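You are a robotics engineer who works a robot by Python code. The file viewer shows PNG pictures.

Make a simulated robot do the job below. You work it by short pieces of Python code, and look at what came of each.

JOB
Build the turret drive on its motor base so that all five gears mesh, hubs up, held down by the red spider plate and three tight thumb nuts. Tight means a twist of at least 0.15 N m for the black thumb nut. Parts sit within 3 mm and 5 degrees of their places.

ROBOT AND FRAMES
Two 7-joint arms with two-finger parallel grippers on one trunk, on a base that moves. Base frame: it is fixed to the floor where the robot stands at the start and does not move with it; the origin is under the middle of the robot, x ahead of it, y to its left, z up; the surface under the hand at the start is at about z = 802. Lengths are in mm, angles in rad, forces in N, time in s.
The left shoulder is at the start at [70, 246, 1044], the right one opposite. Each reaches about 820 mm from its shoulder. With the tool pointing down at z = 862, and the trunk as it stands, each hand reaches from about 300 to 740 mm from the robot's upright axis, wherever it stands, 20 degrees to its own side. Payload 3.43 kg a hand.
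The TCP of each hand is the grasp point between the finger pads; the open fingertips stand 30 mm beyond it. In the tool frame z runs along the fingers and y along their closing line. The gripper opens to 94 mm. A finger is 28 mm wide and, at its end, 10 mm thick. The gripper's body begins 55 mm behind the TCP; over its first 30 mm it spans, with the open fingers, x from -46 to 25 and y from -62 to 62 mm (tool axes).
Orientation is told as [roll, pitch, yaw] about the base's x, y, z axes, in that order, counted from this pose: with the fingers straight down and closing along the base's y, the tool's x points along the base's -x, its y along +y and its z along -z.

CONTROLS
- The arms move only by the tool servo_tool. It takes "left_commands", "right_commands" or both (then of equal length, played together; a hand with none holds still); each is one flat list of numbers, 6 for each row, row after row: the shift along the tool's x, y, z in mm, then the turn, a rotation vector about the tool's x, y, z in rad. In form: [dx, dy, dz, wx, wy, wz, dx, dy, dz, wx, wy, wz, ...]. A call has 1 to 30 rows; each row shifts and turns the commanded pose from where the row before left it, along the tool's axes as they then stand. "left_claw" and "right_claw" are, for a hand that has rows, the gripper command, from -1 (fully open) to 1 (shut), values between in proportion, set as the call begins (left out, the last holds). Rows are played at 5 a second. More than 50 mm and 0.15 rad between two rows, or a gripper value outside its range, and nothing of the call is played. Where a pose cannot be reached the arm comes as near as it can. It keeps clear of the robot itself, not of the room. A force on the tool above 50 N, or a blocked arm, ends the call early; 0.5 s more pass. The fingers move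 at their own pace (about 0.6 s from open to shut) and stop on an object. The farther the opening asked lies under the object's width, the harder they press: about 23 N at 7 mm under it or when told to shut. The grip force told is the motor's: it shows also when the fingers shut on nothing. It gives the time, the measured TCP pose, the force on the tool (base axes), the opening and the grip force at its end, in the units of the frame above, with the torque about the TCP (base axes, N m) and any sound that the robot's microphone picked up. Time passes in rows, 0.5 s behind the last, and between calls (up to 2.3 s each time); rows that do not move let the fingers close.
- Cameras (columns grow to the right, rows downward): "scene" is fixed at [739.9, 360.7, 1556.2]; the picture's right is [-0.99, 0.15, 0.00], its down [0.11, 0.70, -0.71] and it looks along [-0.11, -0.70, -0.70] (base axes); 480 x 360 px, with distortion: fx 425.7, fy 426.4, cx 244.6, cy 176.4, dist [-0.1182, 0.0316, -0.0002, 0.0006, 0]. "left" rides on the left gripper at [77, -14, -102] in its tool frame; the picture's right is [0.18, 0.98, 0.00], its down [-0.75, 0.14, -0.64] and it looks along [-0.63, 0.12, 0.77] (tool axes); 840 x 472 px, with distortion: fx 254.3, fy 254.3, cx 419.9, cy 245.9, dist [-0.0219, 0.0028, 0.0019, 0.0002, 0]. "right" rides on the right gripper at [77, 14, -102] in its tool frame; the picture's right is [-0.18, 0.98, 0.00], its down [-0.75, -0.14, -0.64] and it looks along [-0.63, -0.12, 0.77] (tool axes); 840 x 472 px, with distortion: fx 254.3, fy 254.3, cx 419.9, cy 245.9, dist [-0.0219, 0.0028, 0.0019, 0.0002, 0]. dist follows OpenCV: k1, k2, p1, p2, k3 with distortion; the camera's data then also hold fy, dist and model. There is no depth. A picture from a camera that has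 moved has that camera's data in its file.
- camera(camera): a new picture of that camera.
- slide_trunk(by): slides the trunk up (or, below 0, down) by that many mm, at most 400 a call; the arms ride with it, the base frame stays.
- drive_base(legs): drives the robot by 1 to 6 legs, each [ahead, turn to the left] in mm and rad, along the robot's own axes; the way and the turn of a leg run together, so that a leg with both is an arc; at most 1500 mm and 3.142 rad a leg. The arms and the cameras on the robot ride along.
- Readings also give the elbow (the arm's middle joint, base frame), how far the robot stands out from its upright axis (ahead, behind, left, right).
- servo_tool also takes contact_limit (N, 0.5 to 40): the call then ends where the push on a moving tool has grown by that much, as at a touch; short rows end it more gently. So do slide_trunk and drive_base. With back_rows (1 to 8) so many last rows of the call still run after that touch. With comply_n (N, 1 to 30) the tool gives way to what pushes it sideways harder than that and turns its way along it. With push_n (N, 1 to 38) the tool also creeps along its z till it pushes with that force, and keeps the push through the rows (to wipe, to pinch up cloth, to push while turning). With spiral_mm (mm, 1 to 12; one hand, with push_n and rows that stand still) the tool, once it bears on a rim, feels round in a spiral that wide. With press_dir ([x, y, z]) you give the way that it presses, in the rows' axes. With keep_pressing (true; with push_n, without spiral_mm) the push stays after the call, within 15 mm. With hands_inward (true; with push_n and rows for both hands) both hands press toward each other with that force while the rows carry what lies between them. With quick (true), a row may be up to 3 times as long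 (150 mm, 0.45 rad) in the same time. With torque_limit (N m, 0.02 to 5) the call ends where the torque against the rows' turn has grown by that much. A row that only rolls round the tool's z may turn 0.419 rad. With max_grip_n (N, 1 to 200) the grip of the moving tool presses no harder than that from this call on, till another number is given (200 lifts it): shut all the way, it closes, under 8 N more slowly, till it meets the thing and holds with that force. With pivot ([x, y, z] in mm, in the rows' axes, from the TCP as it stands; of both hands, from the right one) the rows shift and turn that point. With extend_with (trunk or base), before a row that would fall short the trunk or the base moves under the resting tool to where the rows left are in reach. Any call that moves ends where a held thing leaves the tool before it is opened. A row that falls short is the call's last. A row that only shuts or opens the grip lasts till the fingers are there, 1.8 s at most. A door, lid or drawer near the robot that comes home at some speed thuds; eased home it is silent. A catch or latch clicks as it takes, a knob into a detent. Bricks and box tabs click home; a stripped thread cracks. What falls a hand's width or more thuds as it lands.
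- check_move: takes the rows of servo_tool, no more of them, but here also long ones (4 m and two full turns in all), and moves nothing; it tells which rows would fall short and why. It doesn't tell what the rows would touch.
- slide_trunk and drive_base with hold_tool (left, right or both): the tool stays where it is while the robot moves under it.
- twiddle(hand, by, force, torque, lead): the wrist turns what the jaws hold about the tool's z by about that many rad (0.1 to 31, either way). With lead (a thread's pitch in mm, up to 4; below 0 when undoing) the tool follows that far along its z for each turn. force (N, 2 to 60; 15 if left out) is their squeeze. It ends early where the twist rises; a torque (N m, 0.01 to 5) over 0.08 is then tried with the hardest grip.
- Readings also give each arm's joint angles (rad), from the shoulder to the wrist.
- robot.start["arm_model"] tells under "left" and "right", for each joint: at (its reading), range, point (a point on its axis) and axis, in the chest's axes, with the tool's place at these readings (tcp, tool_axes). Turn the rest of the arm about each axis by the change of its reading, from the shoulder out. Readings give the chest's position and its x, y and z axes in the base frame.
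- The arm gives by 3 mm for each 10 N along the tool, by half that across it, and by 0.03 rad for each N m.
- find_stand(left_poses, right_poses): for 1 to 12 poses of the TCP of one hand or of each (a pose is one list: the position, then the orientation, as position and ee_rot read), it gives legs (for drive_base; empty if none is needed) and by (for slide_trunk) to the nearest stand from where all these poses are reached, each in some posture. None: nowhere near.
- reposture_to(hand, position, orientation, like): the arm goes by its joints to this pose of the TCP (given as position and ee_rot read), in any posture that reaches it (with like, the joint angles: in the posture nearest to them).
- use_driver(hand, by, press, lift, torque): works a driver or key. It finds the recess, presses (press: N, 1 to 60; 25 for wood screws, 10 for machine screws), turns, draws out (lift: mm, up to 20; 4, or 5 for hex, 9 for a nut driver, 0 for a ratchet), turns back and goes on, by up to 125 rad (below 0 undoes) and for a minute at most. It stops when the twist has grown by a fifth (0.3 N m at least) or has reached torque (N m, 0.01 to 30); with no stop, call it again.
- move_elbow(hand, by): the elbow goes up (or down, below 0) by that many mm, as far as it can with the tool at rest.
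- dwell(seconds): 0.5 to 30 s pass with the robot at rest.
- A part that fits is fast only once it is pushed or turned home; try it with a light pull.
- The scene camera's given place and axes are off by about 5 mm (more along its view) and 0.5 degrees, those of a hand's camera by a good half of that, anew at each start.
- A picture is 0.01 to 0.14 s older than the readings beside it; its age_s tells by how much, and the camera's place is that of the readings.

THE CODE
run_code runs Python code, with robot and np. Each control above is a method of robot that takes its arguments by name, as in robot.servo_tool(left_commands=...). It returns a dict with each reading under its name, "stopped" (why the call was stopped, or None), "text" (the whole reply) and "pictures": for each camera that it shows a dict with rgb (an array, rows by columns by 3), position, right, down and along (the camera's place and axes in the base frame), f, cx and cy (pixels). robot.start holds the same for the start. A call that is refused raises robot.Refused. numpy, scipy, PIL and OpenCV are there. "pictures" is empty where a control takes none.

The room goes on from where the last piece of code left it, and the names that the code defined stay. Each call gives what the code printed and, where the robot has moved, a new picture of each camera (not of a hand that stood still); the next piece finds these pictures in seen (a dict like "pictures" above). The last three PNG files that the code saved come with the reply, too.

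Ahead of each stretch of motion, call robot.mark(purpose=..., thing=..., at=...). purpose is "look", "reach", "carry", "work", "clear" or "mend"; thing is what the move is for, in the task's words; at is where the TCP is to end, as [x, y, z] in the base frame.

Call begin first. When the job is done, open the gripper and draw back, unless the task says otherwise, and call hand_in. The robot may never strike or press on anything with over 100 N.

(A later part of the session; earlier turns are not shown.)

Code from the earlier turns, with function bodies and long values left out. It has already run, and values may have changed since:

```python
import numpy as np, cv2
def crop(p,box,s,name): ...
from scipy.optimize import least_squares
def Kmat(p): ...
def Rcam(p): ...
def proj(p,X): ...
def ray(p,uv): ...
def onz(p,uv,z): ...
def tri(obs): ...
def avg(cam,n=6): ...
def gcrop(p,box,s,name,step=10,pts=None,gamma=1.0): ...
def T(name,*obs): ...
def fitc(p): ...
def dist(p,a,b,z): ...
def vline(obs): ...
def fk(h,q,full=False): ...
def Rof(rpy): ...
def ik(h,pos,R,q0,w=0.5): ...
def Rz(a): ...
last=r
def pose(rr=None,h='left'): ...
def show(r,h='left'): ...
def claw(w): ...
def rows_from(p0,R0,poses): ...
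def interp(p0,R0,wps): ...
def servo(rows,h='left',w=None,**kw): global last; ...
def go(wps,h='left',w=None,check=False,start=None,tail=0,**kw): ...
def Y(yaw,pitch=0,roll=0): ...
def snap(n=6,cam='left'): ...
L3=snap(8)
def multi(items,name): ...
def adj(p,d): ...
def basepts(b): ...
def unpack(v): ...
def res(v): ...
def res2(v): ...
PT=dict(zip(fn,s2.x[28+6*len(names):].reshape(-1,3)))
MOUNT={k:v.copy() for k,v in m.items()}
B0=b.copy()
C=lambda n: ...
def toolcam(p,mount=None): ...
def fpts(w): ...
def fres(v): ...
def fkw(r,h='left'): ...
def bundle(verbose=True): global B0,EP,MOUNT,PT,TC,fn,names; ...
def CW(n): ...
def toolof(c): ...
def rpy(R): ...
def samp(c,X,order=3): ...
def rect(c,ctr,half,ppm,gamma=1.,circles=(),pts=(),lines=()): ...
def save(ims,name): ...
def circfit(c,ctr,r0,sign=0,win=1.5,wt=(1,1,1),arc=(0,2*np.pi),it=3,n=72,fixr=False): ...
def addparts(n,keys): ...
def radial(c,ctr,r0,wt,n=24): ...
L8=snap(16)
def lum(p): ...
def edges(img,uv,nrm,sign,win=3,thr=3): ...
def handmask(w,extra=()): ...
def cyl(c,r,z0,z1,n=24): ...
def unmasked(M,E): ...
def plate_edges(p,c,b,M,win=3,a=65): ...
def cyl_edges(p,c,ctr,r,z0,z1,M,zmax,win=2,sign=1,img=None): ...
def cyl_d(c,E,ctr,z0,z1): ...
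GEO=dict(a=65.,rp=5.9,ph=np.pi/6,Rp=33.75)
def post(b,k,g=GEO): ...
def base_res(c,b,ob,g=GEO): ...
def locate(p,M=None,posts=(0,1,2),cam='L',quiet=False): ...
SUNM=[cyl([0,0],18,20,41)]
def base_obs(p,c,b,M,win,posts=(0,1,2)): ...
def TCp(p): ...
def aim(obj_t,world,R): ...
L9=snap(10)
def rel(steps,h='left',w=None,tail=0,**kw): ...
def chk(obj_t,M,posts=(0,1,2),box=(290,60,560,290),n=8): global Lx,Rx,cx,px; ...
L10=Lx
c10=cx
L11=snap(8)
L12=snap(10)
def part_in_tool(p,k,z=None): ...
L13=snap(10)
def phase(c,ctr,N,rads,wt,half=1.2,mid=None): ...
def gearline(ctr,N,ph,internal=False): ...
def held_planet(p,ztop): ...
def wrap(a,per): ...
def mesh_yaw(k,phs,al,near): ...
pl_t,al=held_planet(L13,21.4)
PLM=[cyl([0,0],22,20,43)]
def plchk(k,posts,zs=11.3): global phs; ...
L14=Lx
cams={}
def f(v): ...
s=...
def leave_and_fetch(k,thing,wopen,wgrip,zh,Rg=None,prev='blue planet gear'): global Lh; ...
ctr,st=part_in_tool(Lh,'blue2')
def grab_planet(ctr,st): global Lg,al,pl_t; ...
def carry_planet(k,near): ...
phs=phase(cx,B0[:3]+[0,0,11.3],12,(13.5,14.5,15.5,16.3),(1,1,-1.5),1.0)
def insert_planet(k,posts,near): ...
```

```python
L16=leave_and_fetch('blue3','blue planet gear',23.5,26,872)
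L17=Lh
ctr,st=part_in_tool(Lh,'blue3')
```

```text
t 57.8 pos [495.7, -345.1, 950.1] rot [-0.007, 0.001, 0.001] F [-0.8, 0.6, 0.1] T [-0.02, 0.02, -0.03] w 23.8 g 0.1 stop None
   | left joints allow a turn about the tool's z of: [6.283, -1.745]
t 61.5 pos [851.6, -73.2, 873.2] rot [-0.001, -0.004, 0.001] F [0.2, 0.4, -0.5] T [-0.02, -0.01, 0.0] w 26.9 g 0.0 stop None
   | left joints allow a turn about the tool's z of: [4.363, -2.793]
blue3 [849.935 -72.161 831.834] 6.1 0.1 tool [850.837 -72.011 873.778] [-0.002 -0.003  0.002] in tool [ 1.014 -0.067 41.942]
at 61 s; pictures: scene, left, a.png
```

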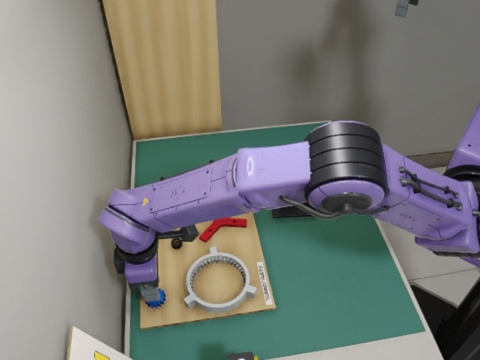

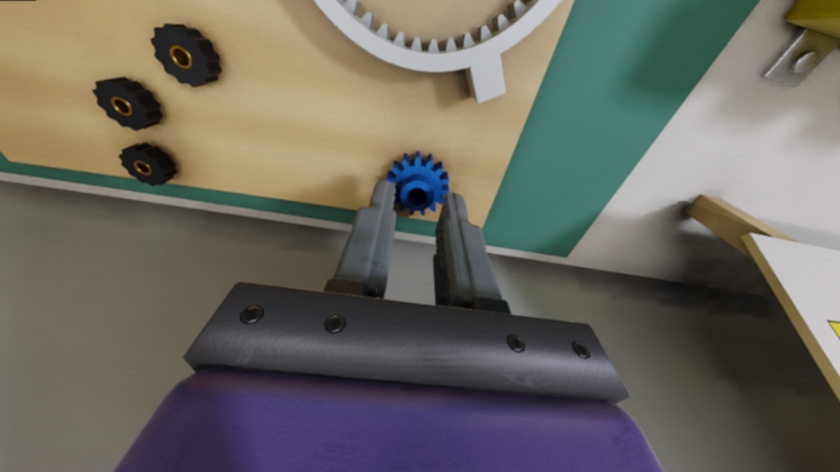

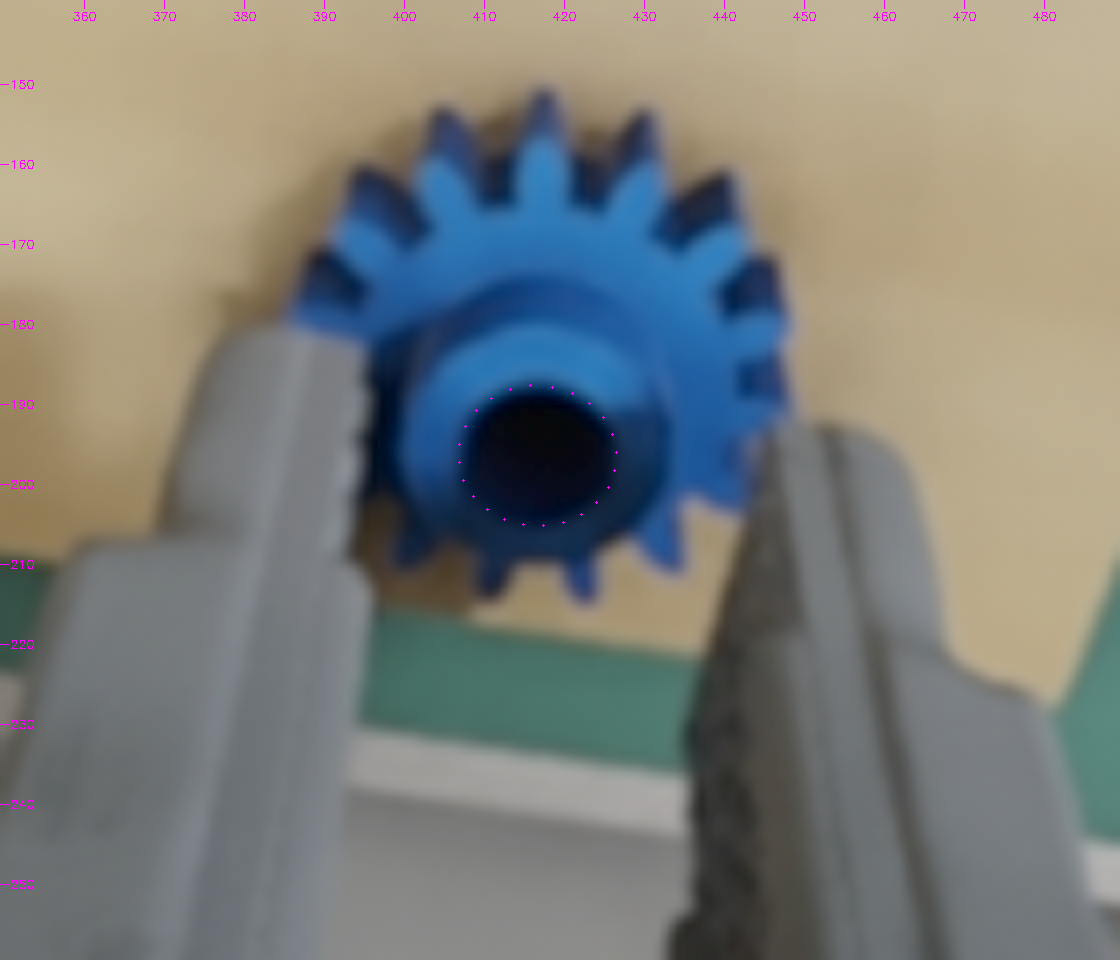

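```python
c16,ob,d=locate(L16,handmask(24),(1,))
phs=phase(c16,B0[:3]+[0,0,11.3],12,(13.5,14.5,15.5,16.3),(1,1,-1.5),1.0)
for k in (0,2): phase(c16,post(B0,k)+[0,0,11.3],15,(17.5,18.5,19.5,20),(-1.5,.5,1),.8)
save([rect(c16,B0[:3]+[0,0,11.3],65,6,.8)],'c.png')
grab_planet(ctr,st)
assert 18.5<last['left_width']<20.5
carry_planet(1,-.35)
print(last['left_joint angles'])
e=plchk(1,())
print(held_planet(Lx,pl_t[2]-20.7),mesh_yaw(1,phs,al,-.35))
```

```text
locate [ 0.687 -1.159  1.524 -0.003  0.001 -0.   ] n [5, 23, 23, 16, 31] med 0.44
phase deg [-10.1 -10.  -10.  -10. ] amp [59.  61.9 58.6 47.5]
phase deg [2.2 1.7 1.2 0.8] amp [17.  19.3 18.1 15.9]
phase deg [2.5 2.6 2.6 2.6] amp [23.7 24.8 23.1 20.5]
t 63.1 pos [850.8, -72.8, 855.1] rot [-0.001, -0.004, 0.001] F [0.1, 0.2, 0.7] T [0.0, 0.01, -0.02] w 26.9 g 0.1 stop None
   | left joints allow a turn about the tool's z of: [4.189, -2.793]
t 63.9 pos [851.0, -72.8, 855.4] rot [-0.002, 0.005, 0.001] F [0.1, 0.3, 1.1] T [0.01, 0.0, -0.01] w 19.9 g 22.8 stop None
   | left_mean force: [-0.28, -0.06, 0.68]
   | right_mean force: [0.03, -0.05, -0.05]
   | left joints allow a turn about the tool's z of: [4.189, -2.793]
ztop 22.84825597065924
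bore [-0.432 -0.42  22.848] 6.165571935745083 0.1257882062293194
phase deg [-8.6 -8.6 -8.5 -8.5] amp [29.9 33.4 33.  31.1]
yaw -0.2862370640367684
t 69.3 pos [471.7, -292.1, 948.8] rot [-0.002, 0.001, -0.29] F [-0.3, 0.5, -0.8] T [0.0, 0.04, 0.03] w 19.9 g 22.6 stop None
   | left_mean force: [-0.14, -0.16, -0.09]
   | right_mean force: [0.0, 0.34, 0.25]
   | left joints allow a turn about the tool's z of: [6.109, -1.571]
[2.499, 0.677, 0.934, 2.169, -0.532, -1.485, 2.077]
locate [ 0.204  0.617  0.14   0.005 -0.    -0.001] n [5, 12, 23, 21] med 0.35
tool [ 471.506 -291.333  947.456] [-0.003  0.005 -0.29 ] obj rel base [-26.883  20.168  42.601]
ERR [ 0.597  0.575 42.601]
bore [-0.577 -0.405 22.848] 6.321056734281892 0.1128972554876273
phase deg [-8.  -8.2 -8.  -7.8] amp [20.8 25.1 26.2 26.2]
(array([-0.577, -0.1  , 43.548]), np.float64(-0.1401143509298759)) -0.2862370640367684
at 69 s; pictures: scene, left, c.png, b.png, a.png
```

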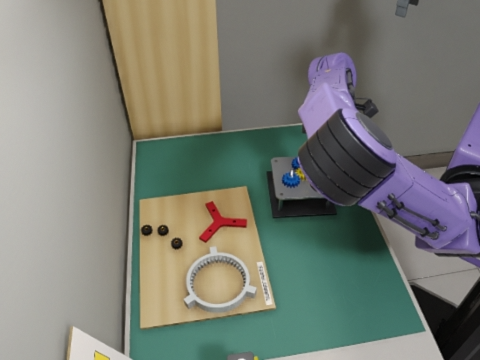

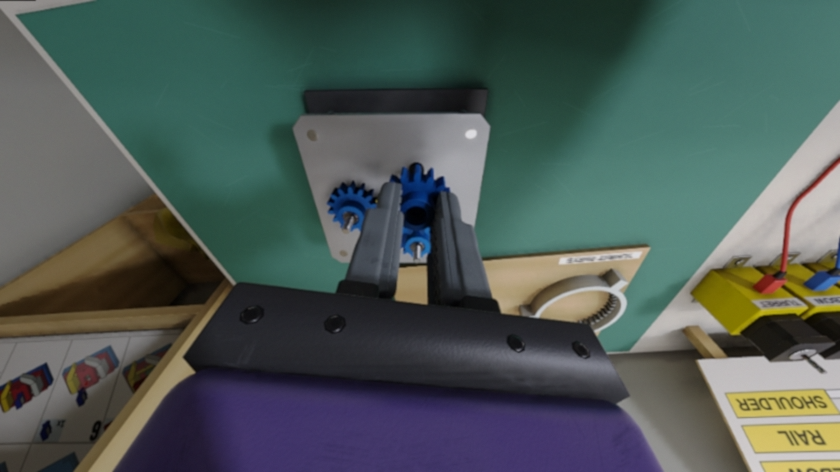

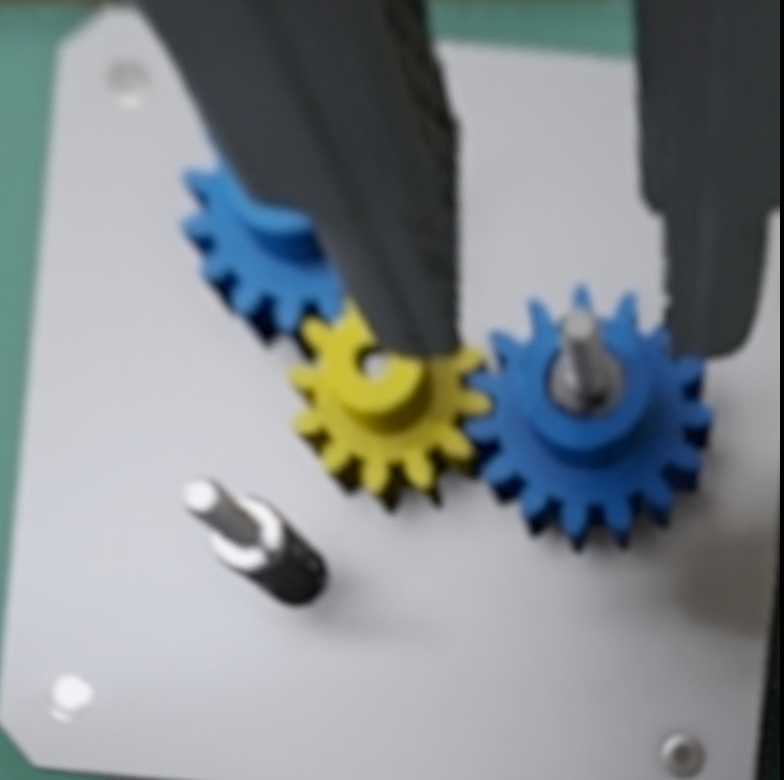

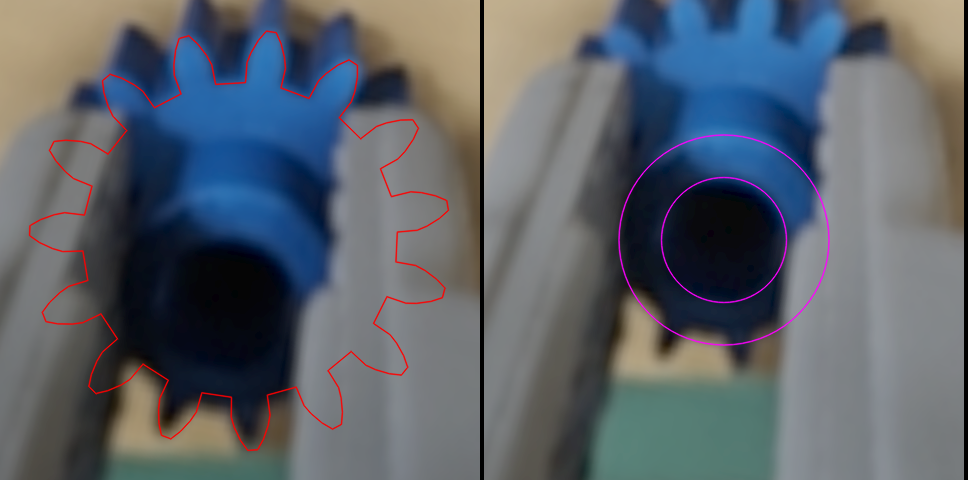

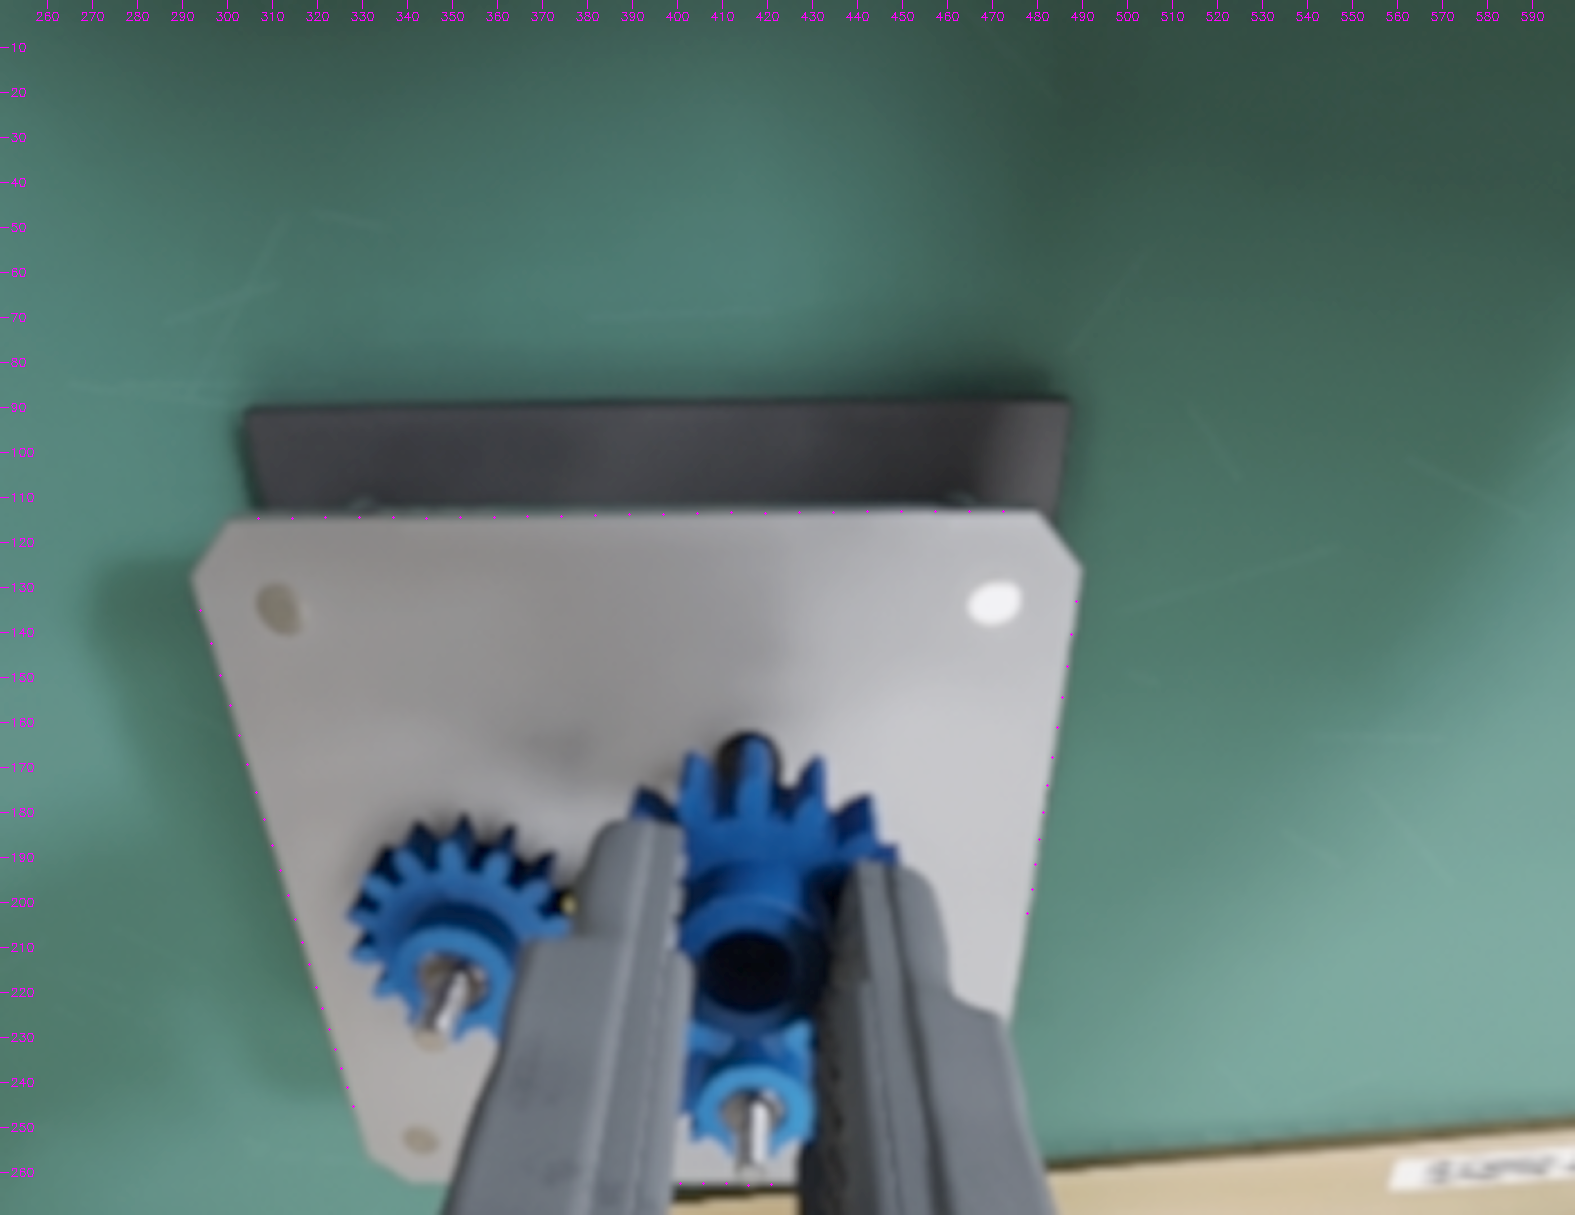

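```python
phs=np.radians(-9.6);al=np.radians(-8.5);pl_t[0]=-.5
insert_planet(1,(),-.35)
```

```text
t 70.9 pos [469.6, -293.4, 930.5] rot [0.0, -0.009, -0.29] F [-0.1, 0.2, -0.2] T [0.01, 0.0, 0.03] w 19.9 g 22.9 stop None
   | left joints allow a turn about the tool's z of: [6.109, -1.571]
locate [-0.767  0.187  0.356 -0.     0.001  0.   ] n [3, 12, 23, 19] med 0.41
tool [ 468.506 -292.956  929.282] [ 0.002 -0.008 -0.289] obj rel base [-29.217  18.575  24.432]
ERR [-1.737 -1.018 24.432]
at 71 s; pictures: scene, left, a.png
```

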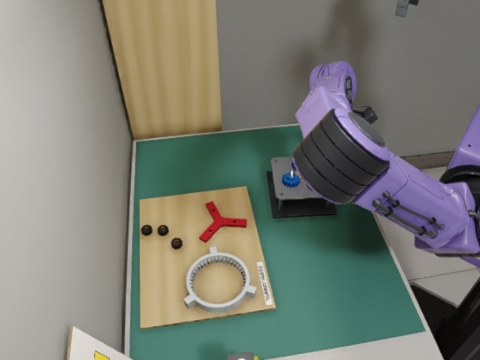

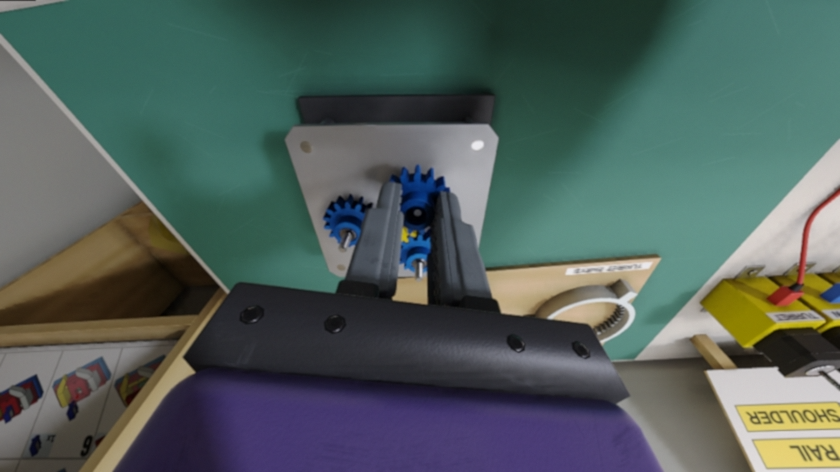

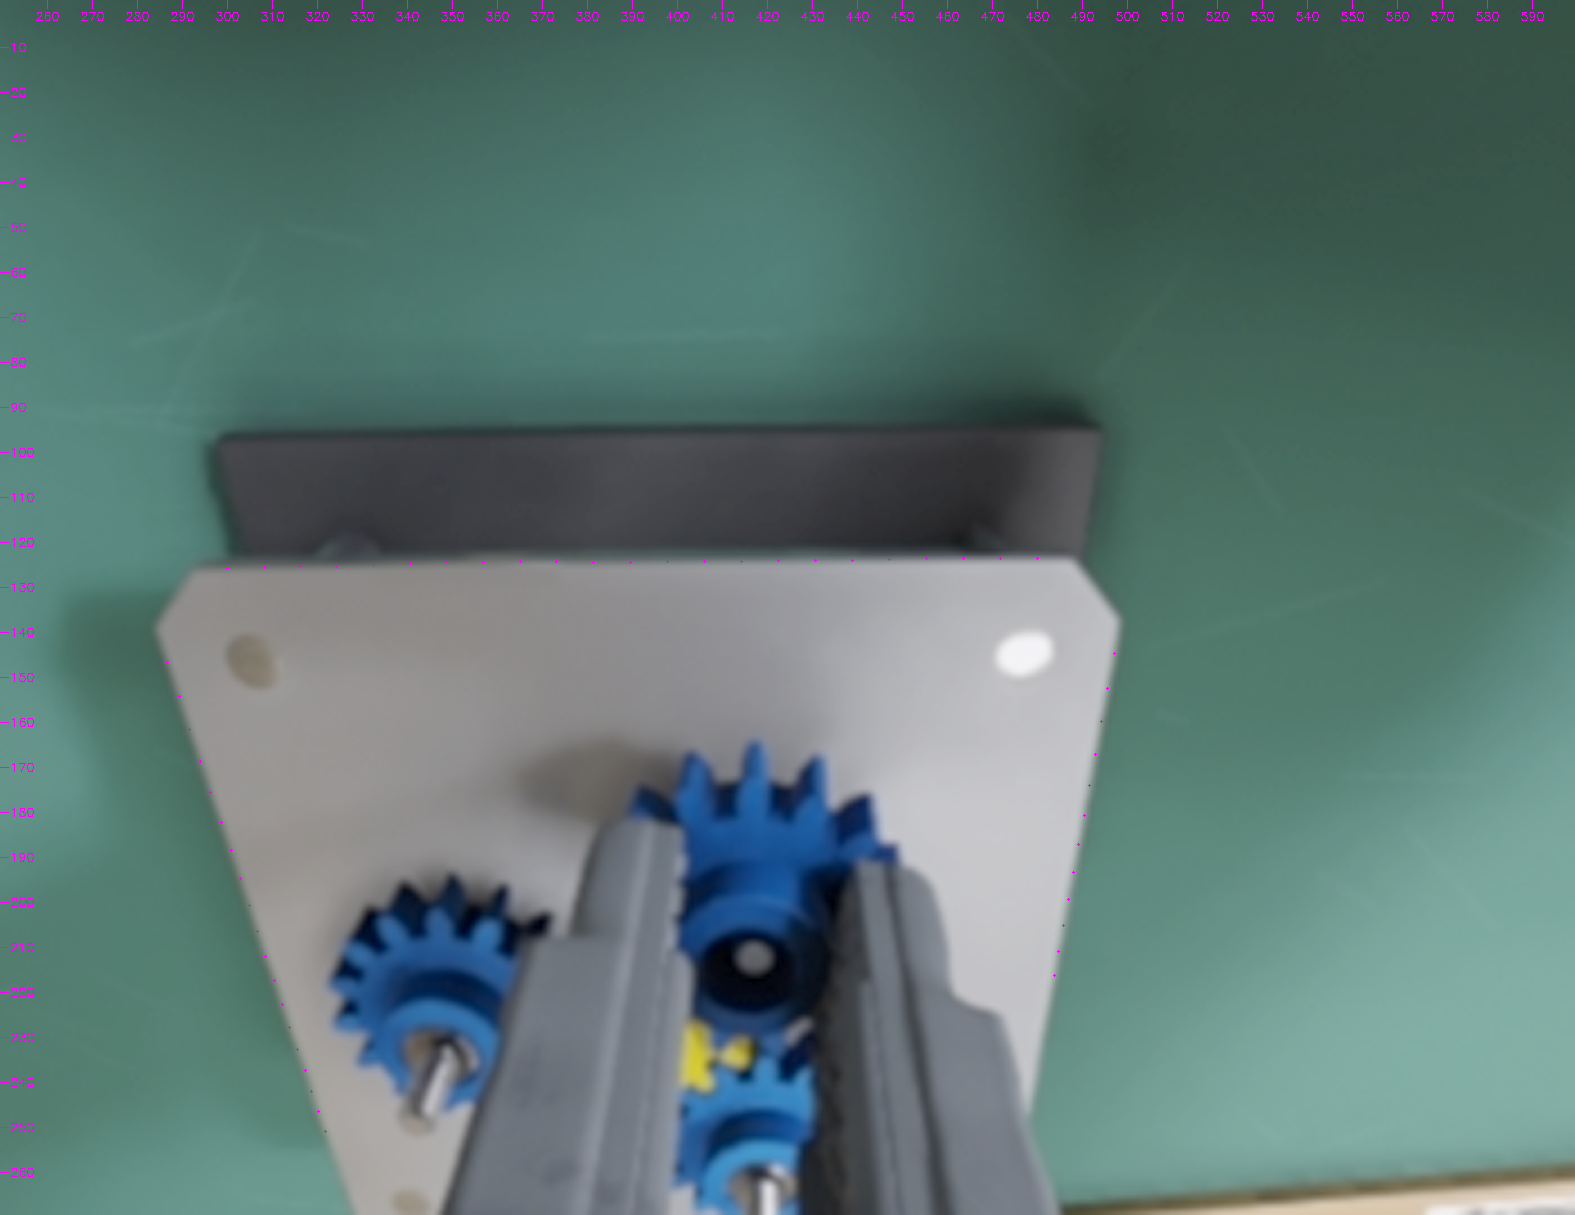

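```python
e=px+Rx@pl_t-post(B0,1)
print(proj(cx,post(B0,1)+[0,0,36.8]))
rel([((-e[0],-e[1],-.8),0,2),((0,0,-5),0,5),((0,0,-6),0,3),((0,0,11.8-e[2]-.3),0,8)],contact_limit=5)
e=plchk(1,())
```

```text
[[417.705 210.367]]
t 73.1 pos [470.8, -292.9, 926.6] rot [-0.003, -0.013, -0.289] F [0.6, -0.8, 0.2] T [-0.01, 0.0, 0.02] w 19.7 g 22.9 stop stopped in row 9 (left hand): the force on the tool changed by as much as was asked; the commanded pose now lies on the row's line, as far along as the tool got
   | left joints allow a turn about the tool's z of: [6.109, -1.745]
   | stopped in row 9 (left hand): the force on the tool changed by as much as was asked; the commanded pose now lies on the row's line, as far along as the tool got
locate [-0.416  0.187 -0.119 -0.001  0.001  0.001] n [5, 12, 23, 20] med 0.4
tool [ 470.15  -291.869  925.817] [ 0.    -0.012 -0.289] obj rel base [-27.437  19.54   20.971]
ERR [ 0.043 -0.053 20.971]
at 73 s; pictures: scene, left, a.png
```

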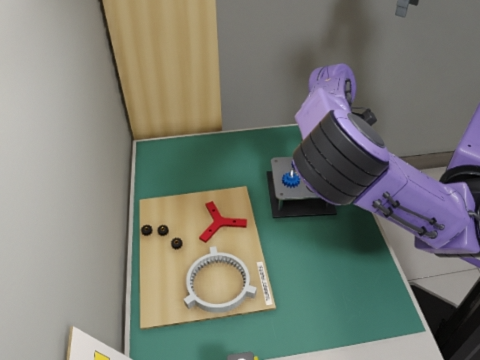

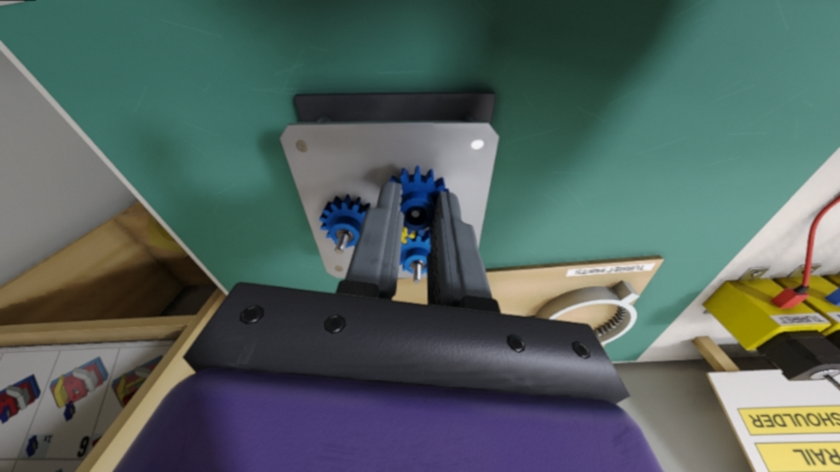

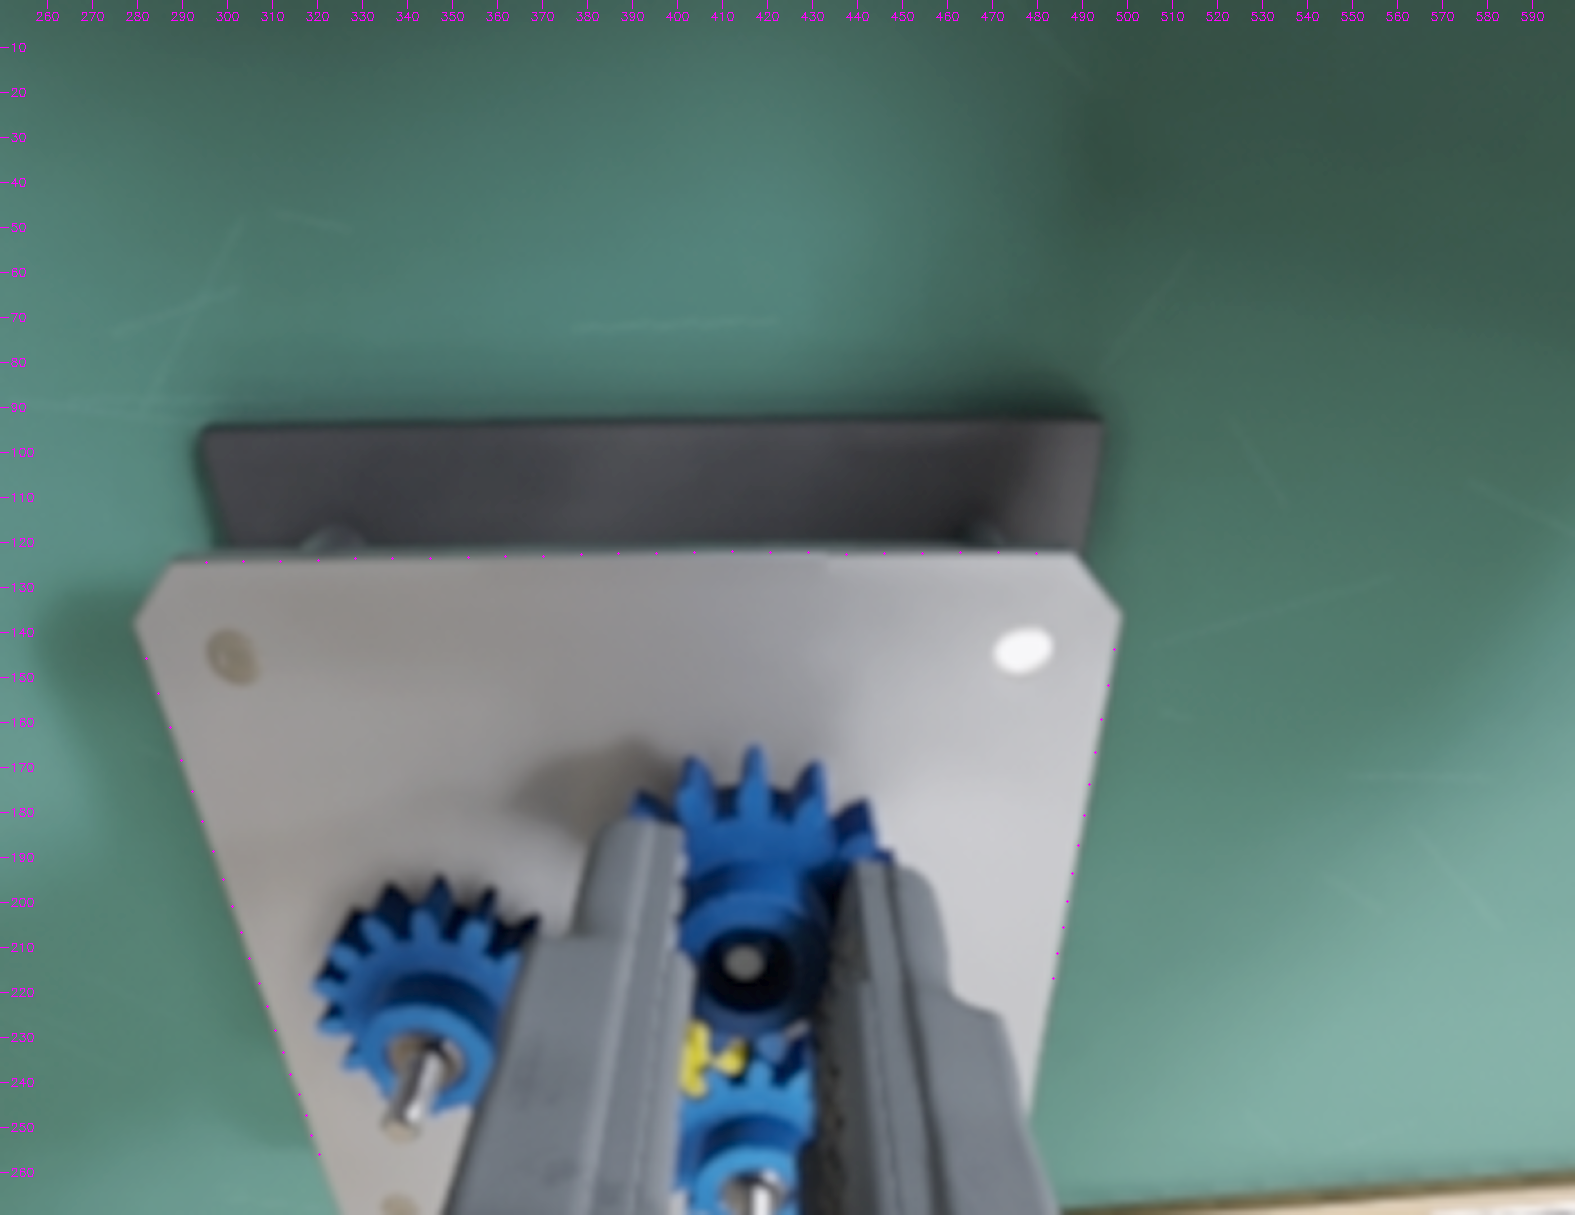

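```python
L18=snap(16)
def blob(p,uv,r=6,wt=(1,0,0)):
    im=p['rgb'].astype(float)@np.array(wt,float);uv=np.array(uv,float)
    for _ in range(4):
        yy,xx=np.mgrid[:472,:840];m=(xx-uv[0])**2+(yy-uv[1])**2<r*r
        I=im[m];I=np.clip((I-I.min())/(I.max()-I.min())-.35,0,.3);uv=np.array([(xx[m]*I).sum(),(yy[m]*I).sum()])/I.sum()
    return uv
uv=blob(L18,(415,213.5));print('stud',uv,proj(cx,post(B0,1)+[0,0,36.8]))
c14,_,_=locate(L14,handmask(19.5,PLM),(1,2));c9,_,_=locate(L9,handmask(14.5,SUNM))
for c,p,k,g in((c14,L14,0,(414.7,234)),(c14,L14,1,(467,116)),(c9,L9,1,(459,168.5)),(c16,L16,1,proj(c16,post(B0,1)+[0,0,37])[0])):
    u=blob(p,g,5 if k==0 else 8);print(u,[(h,(onz(c,u,B0[2]+h)-post(B0,k))[:2].round(2).tolist()) for h in(36.8,38)])
t=TCp(L18);print(held_planet(L18,22.8))
for z in (25.5,26.5,27.5): print(onz(t,uv,z))
save([rect(cx,post(B0,k)+[0,0,21],14,15,.7,circles=[(*post(B0,k)[:2],10.5),(*post(B0,k)[:2],6.2)]) for k in (0,2)]+[rect(t,[-.5,-.3,22.8],14,15,.5,circles=[(-.5,-.3,6.2),(-.5,-.3,10.5)])],'b.png')
multi([(Lg,(380,155,455,245),8,dict(gamma=.6)),(L18,(380,155,455,245),8,dict(gamma=.6))],'c.png')
```

```text
stud [414.922 213.393] [[415.604 211.235]]
locate [ 1.185 -0.417  0.32   0.001  0.    -0.004] n [8, 18, 7, 19, 34, 41] med 0.41
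locate [ 1.341 -1.74   0.27  -0.001 -0.002 -0.001] n [4, 21, 23, 23, 0, 32, 32] med 0.39
[414.496 240.145] [(36.8, [4.73, 1.21]), (38, [3.78, 1.01])]
[468.746 117.749] [(36.8, [0.55, 1.32]), (38, [0.34, 1.05])]
[461.077 172.974] [(36.8, [2.8, 1.78]), (38, [2.29, 1.54])]
[512.021 177.178] [(36.8, [2.51, 2.9]), (38, [2.05, 2.35])]
bore [-0.325 -0.378 22.8  ] 6.505060672697303 0.0972257902598046
phase deg [-8.1 -8.1 -7.8 -7.3] amp [25.1 27.7 27.6 23.7]
(array([-0.325, -0.1  , 43.5  ]), np.float64(-0.13712967567383272))
[-0.74  -0.604 25.5  ]
[-1.377 -0.509 26.5  ]
[-2.014 -0.413 27.5  ]
at 73 s; pictures: b.png, c.png
```

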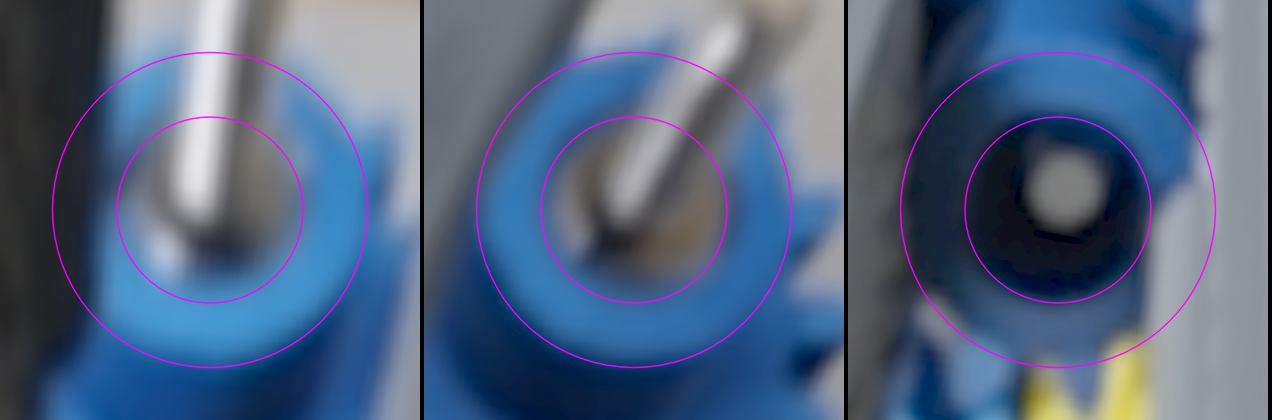

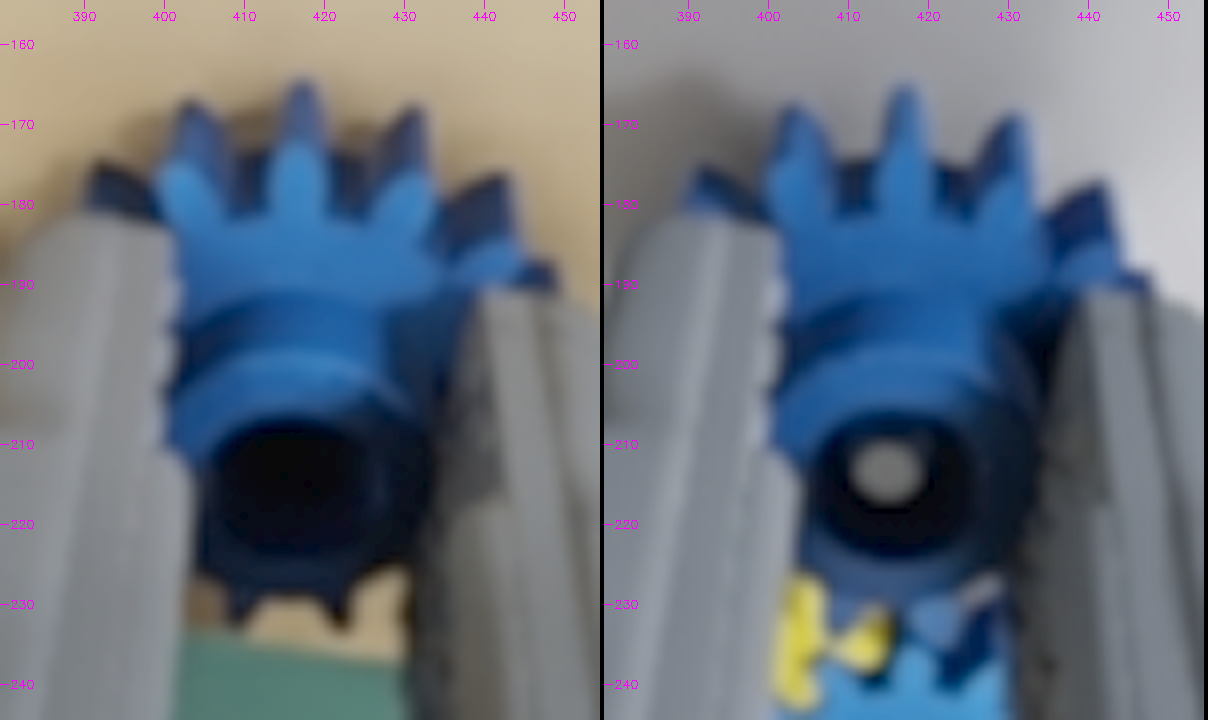

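```python
for c,k,u in((c14,0,(414.7,234)),(c14,1,(467,116)),(c9,1,(459,168.5)),(c10,2,(348,224.5)),(c10,1,(464.5,187))):
    print([(h,(onz(c,u,B0[2]+h)-post(B0,k))[:2].round(2).tolist()) for h in(36.8,38)])
robot.mark(purpose='work',thing='blue planet gear',at=(post(B0,1)+[0,0,44]).round().tolist())
d=Rx@[-.7,-.2,0]
rel([((d[0],d[1],0),0,1),((0,0,-5),0,6),((0,0,-5),0,3),((0,0,-11),0,8)],contact_limit=6)
e=plchk(1,())
```

```text
[(36.8, [0.79, 0.36]), (38, [-0.11, 0.16])]
[(36.8, [0.15, 0.47]), (38, [-0.06, 0.21])]
[(36.8, [0.49, 0.29]), (38, [0.01, 0.06])]
[(36.8, [0.82, -0.07]), (38, [-0.06, 0.28])]
[(36.8, [0.32, 0.39]), (38, [-0.26, 0.12])]
t 77.2 pos [471.8, -294.1, 907.7] rot [0.004, -0.002, -0.29] F [1.0, -0.1, 4.3] T [-0.03, 0.01, -0.01] w 19.7 g 23.0 stop None
   | left joints allow a turn about the tool's z of: [6.109, -1.92]
locate [-0.661 -1.125  1.587  0.001  0.003 -0.001] n [1, 12, 23, 20] med 0.41
tool [ 471.282 -292.779  905.539] [ 0.007  0.    -0.288] obj rel base [-26.715  19.053   0.684]
ERR [ 0.765 -0.54   0.684]
at 77 s; pictures: scene, left, a.png
```

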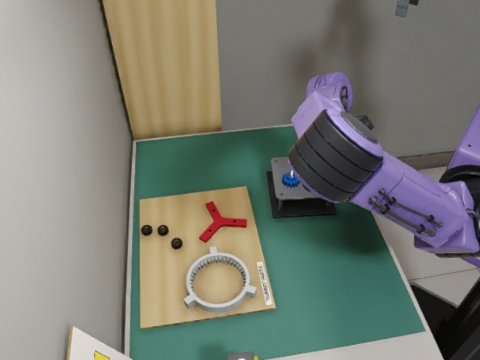

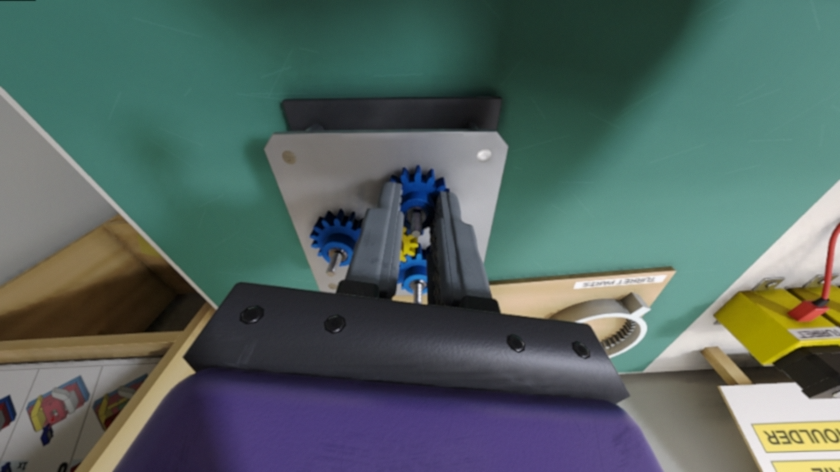

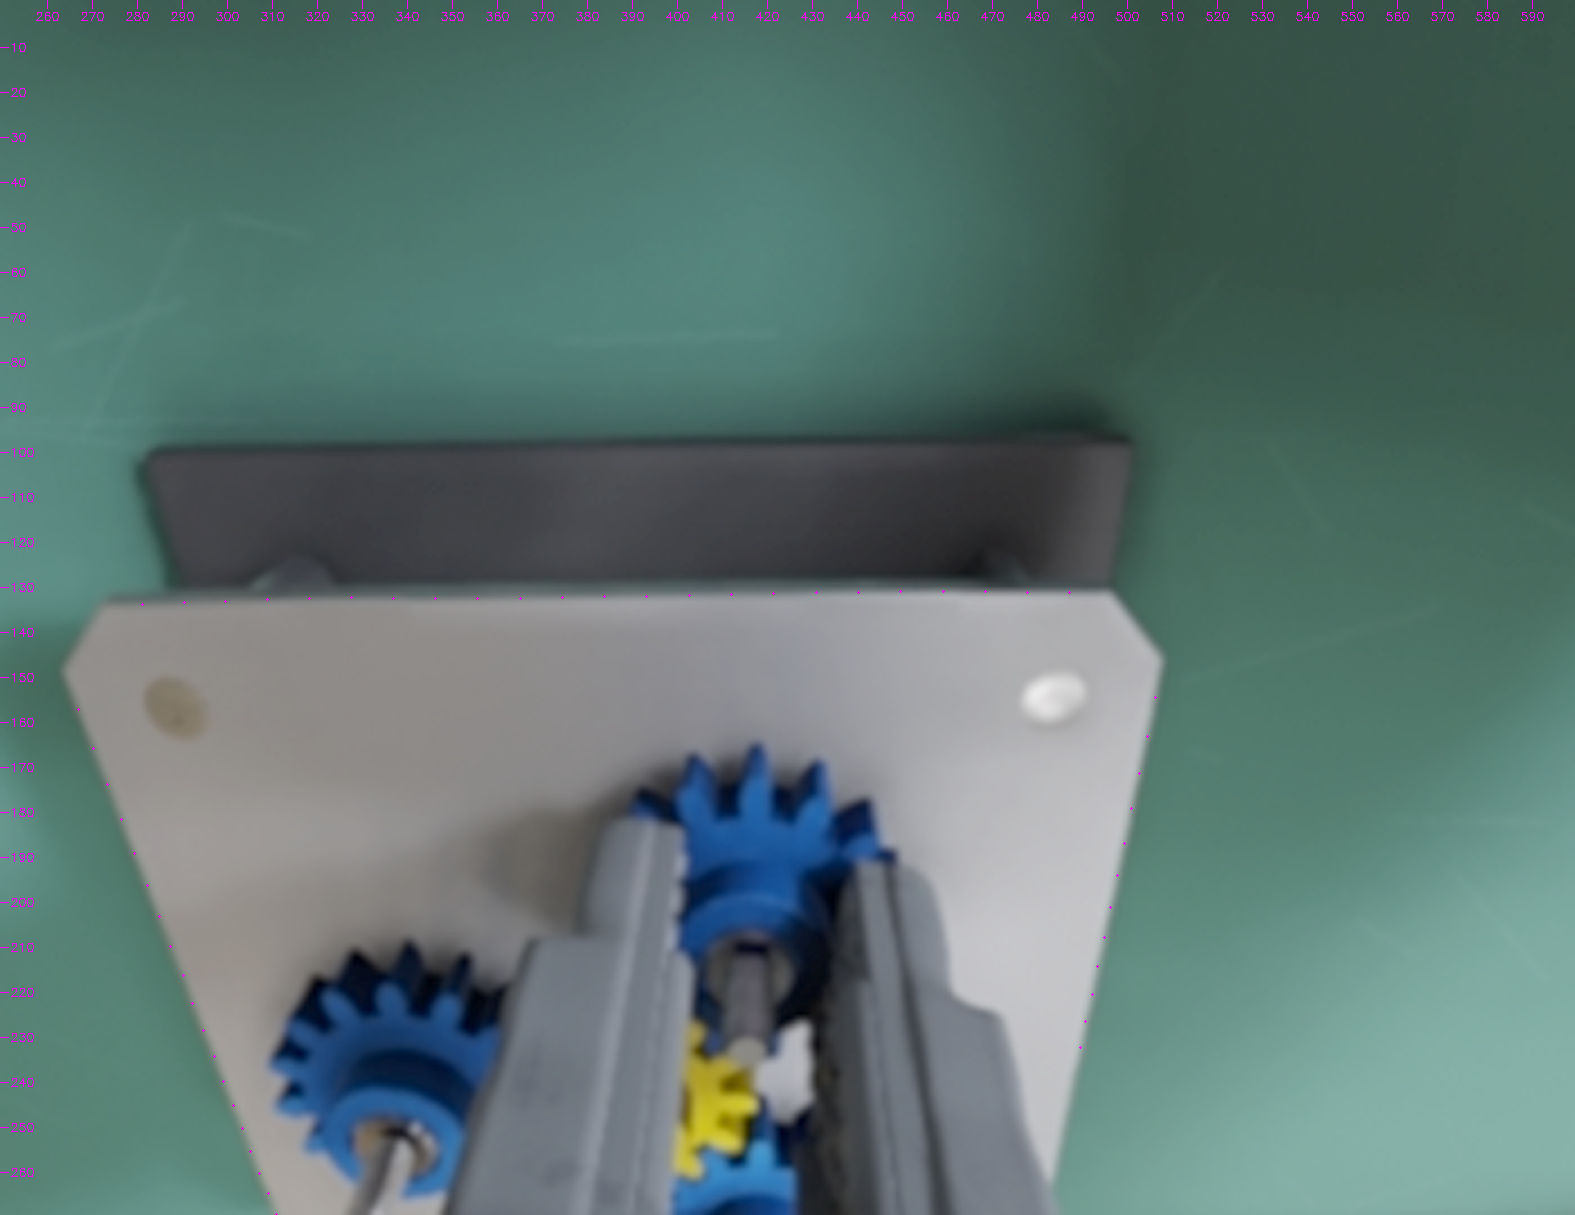

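```python
c4=CW('L4');ZR=831.6
r1=circfit(c4,[722,-90,ZR],62,0,3,arc=(-1.2,.3),n=60);print(r1)
save([rect(c4,[735,-95,ZR],80,7,.8,circles=[(722,-90,62),(722,-90,56)])],'a.png')
save([rect(c4,[735,-95,ZR-10],80,7,.8,circles=[(722,-90,52.5)])],'b.png')
c12=adj(L12,MOUNT['L']);sp=(PT['h1']+PT['h2']+PT['h3'])/3;print(sp,[np.degrees(np.arctan2(*(PT[k]-sp)[1::-1])) for k in('h1','h2','h3')],[np.linalg.norm(PT[k]-sp) for k in('h1','h2','h3')])
multi([(L13,(450,0,720,140),3),(L8,(470,235,550,315),6)],'c.png')
```

```text
(array([723.154, -87.83 , 831.6  ]), np.float64(62.5438253236734), np.float64(0.007035083849103785))
[ 702.78  -244.639  818.492] [np.float64(166.52410528653456), np.float64(-73.25688281573305), np.float64(46.72386218839919)] [np.float64(33.87908995394831), np.float64(33.94054362029135), np.float64(33.79752982028027)]
at 77 s; pictures: a.png, b.png, c.png
```

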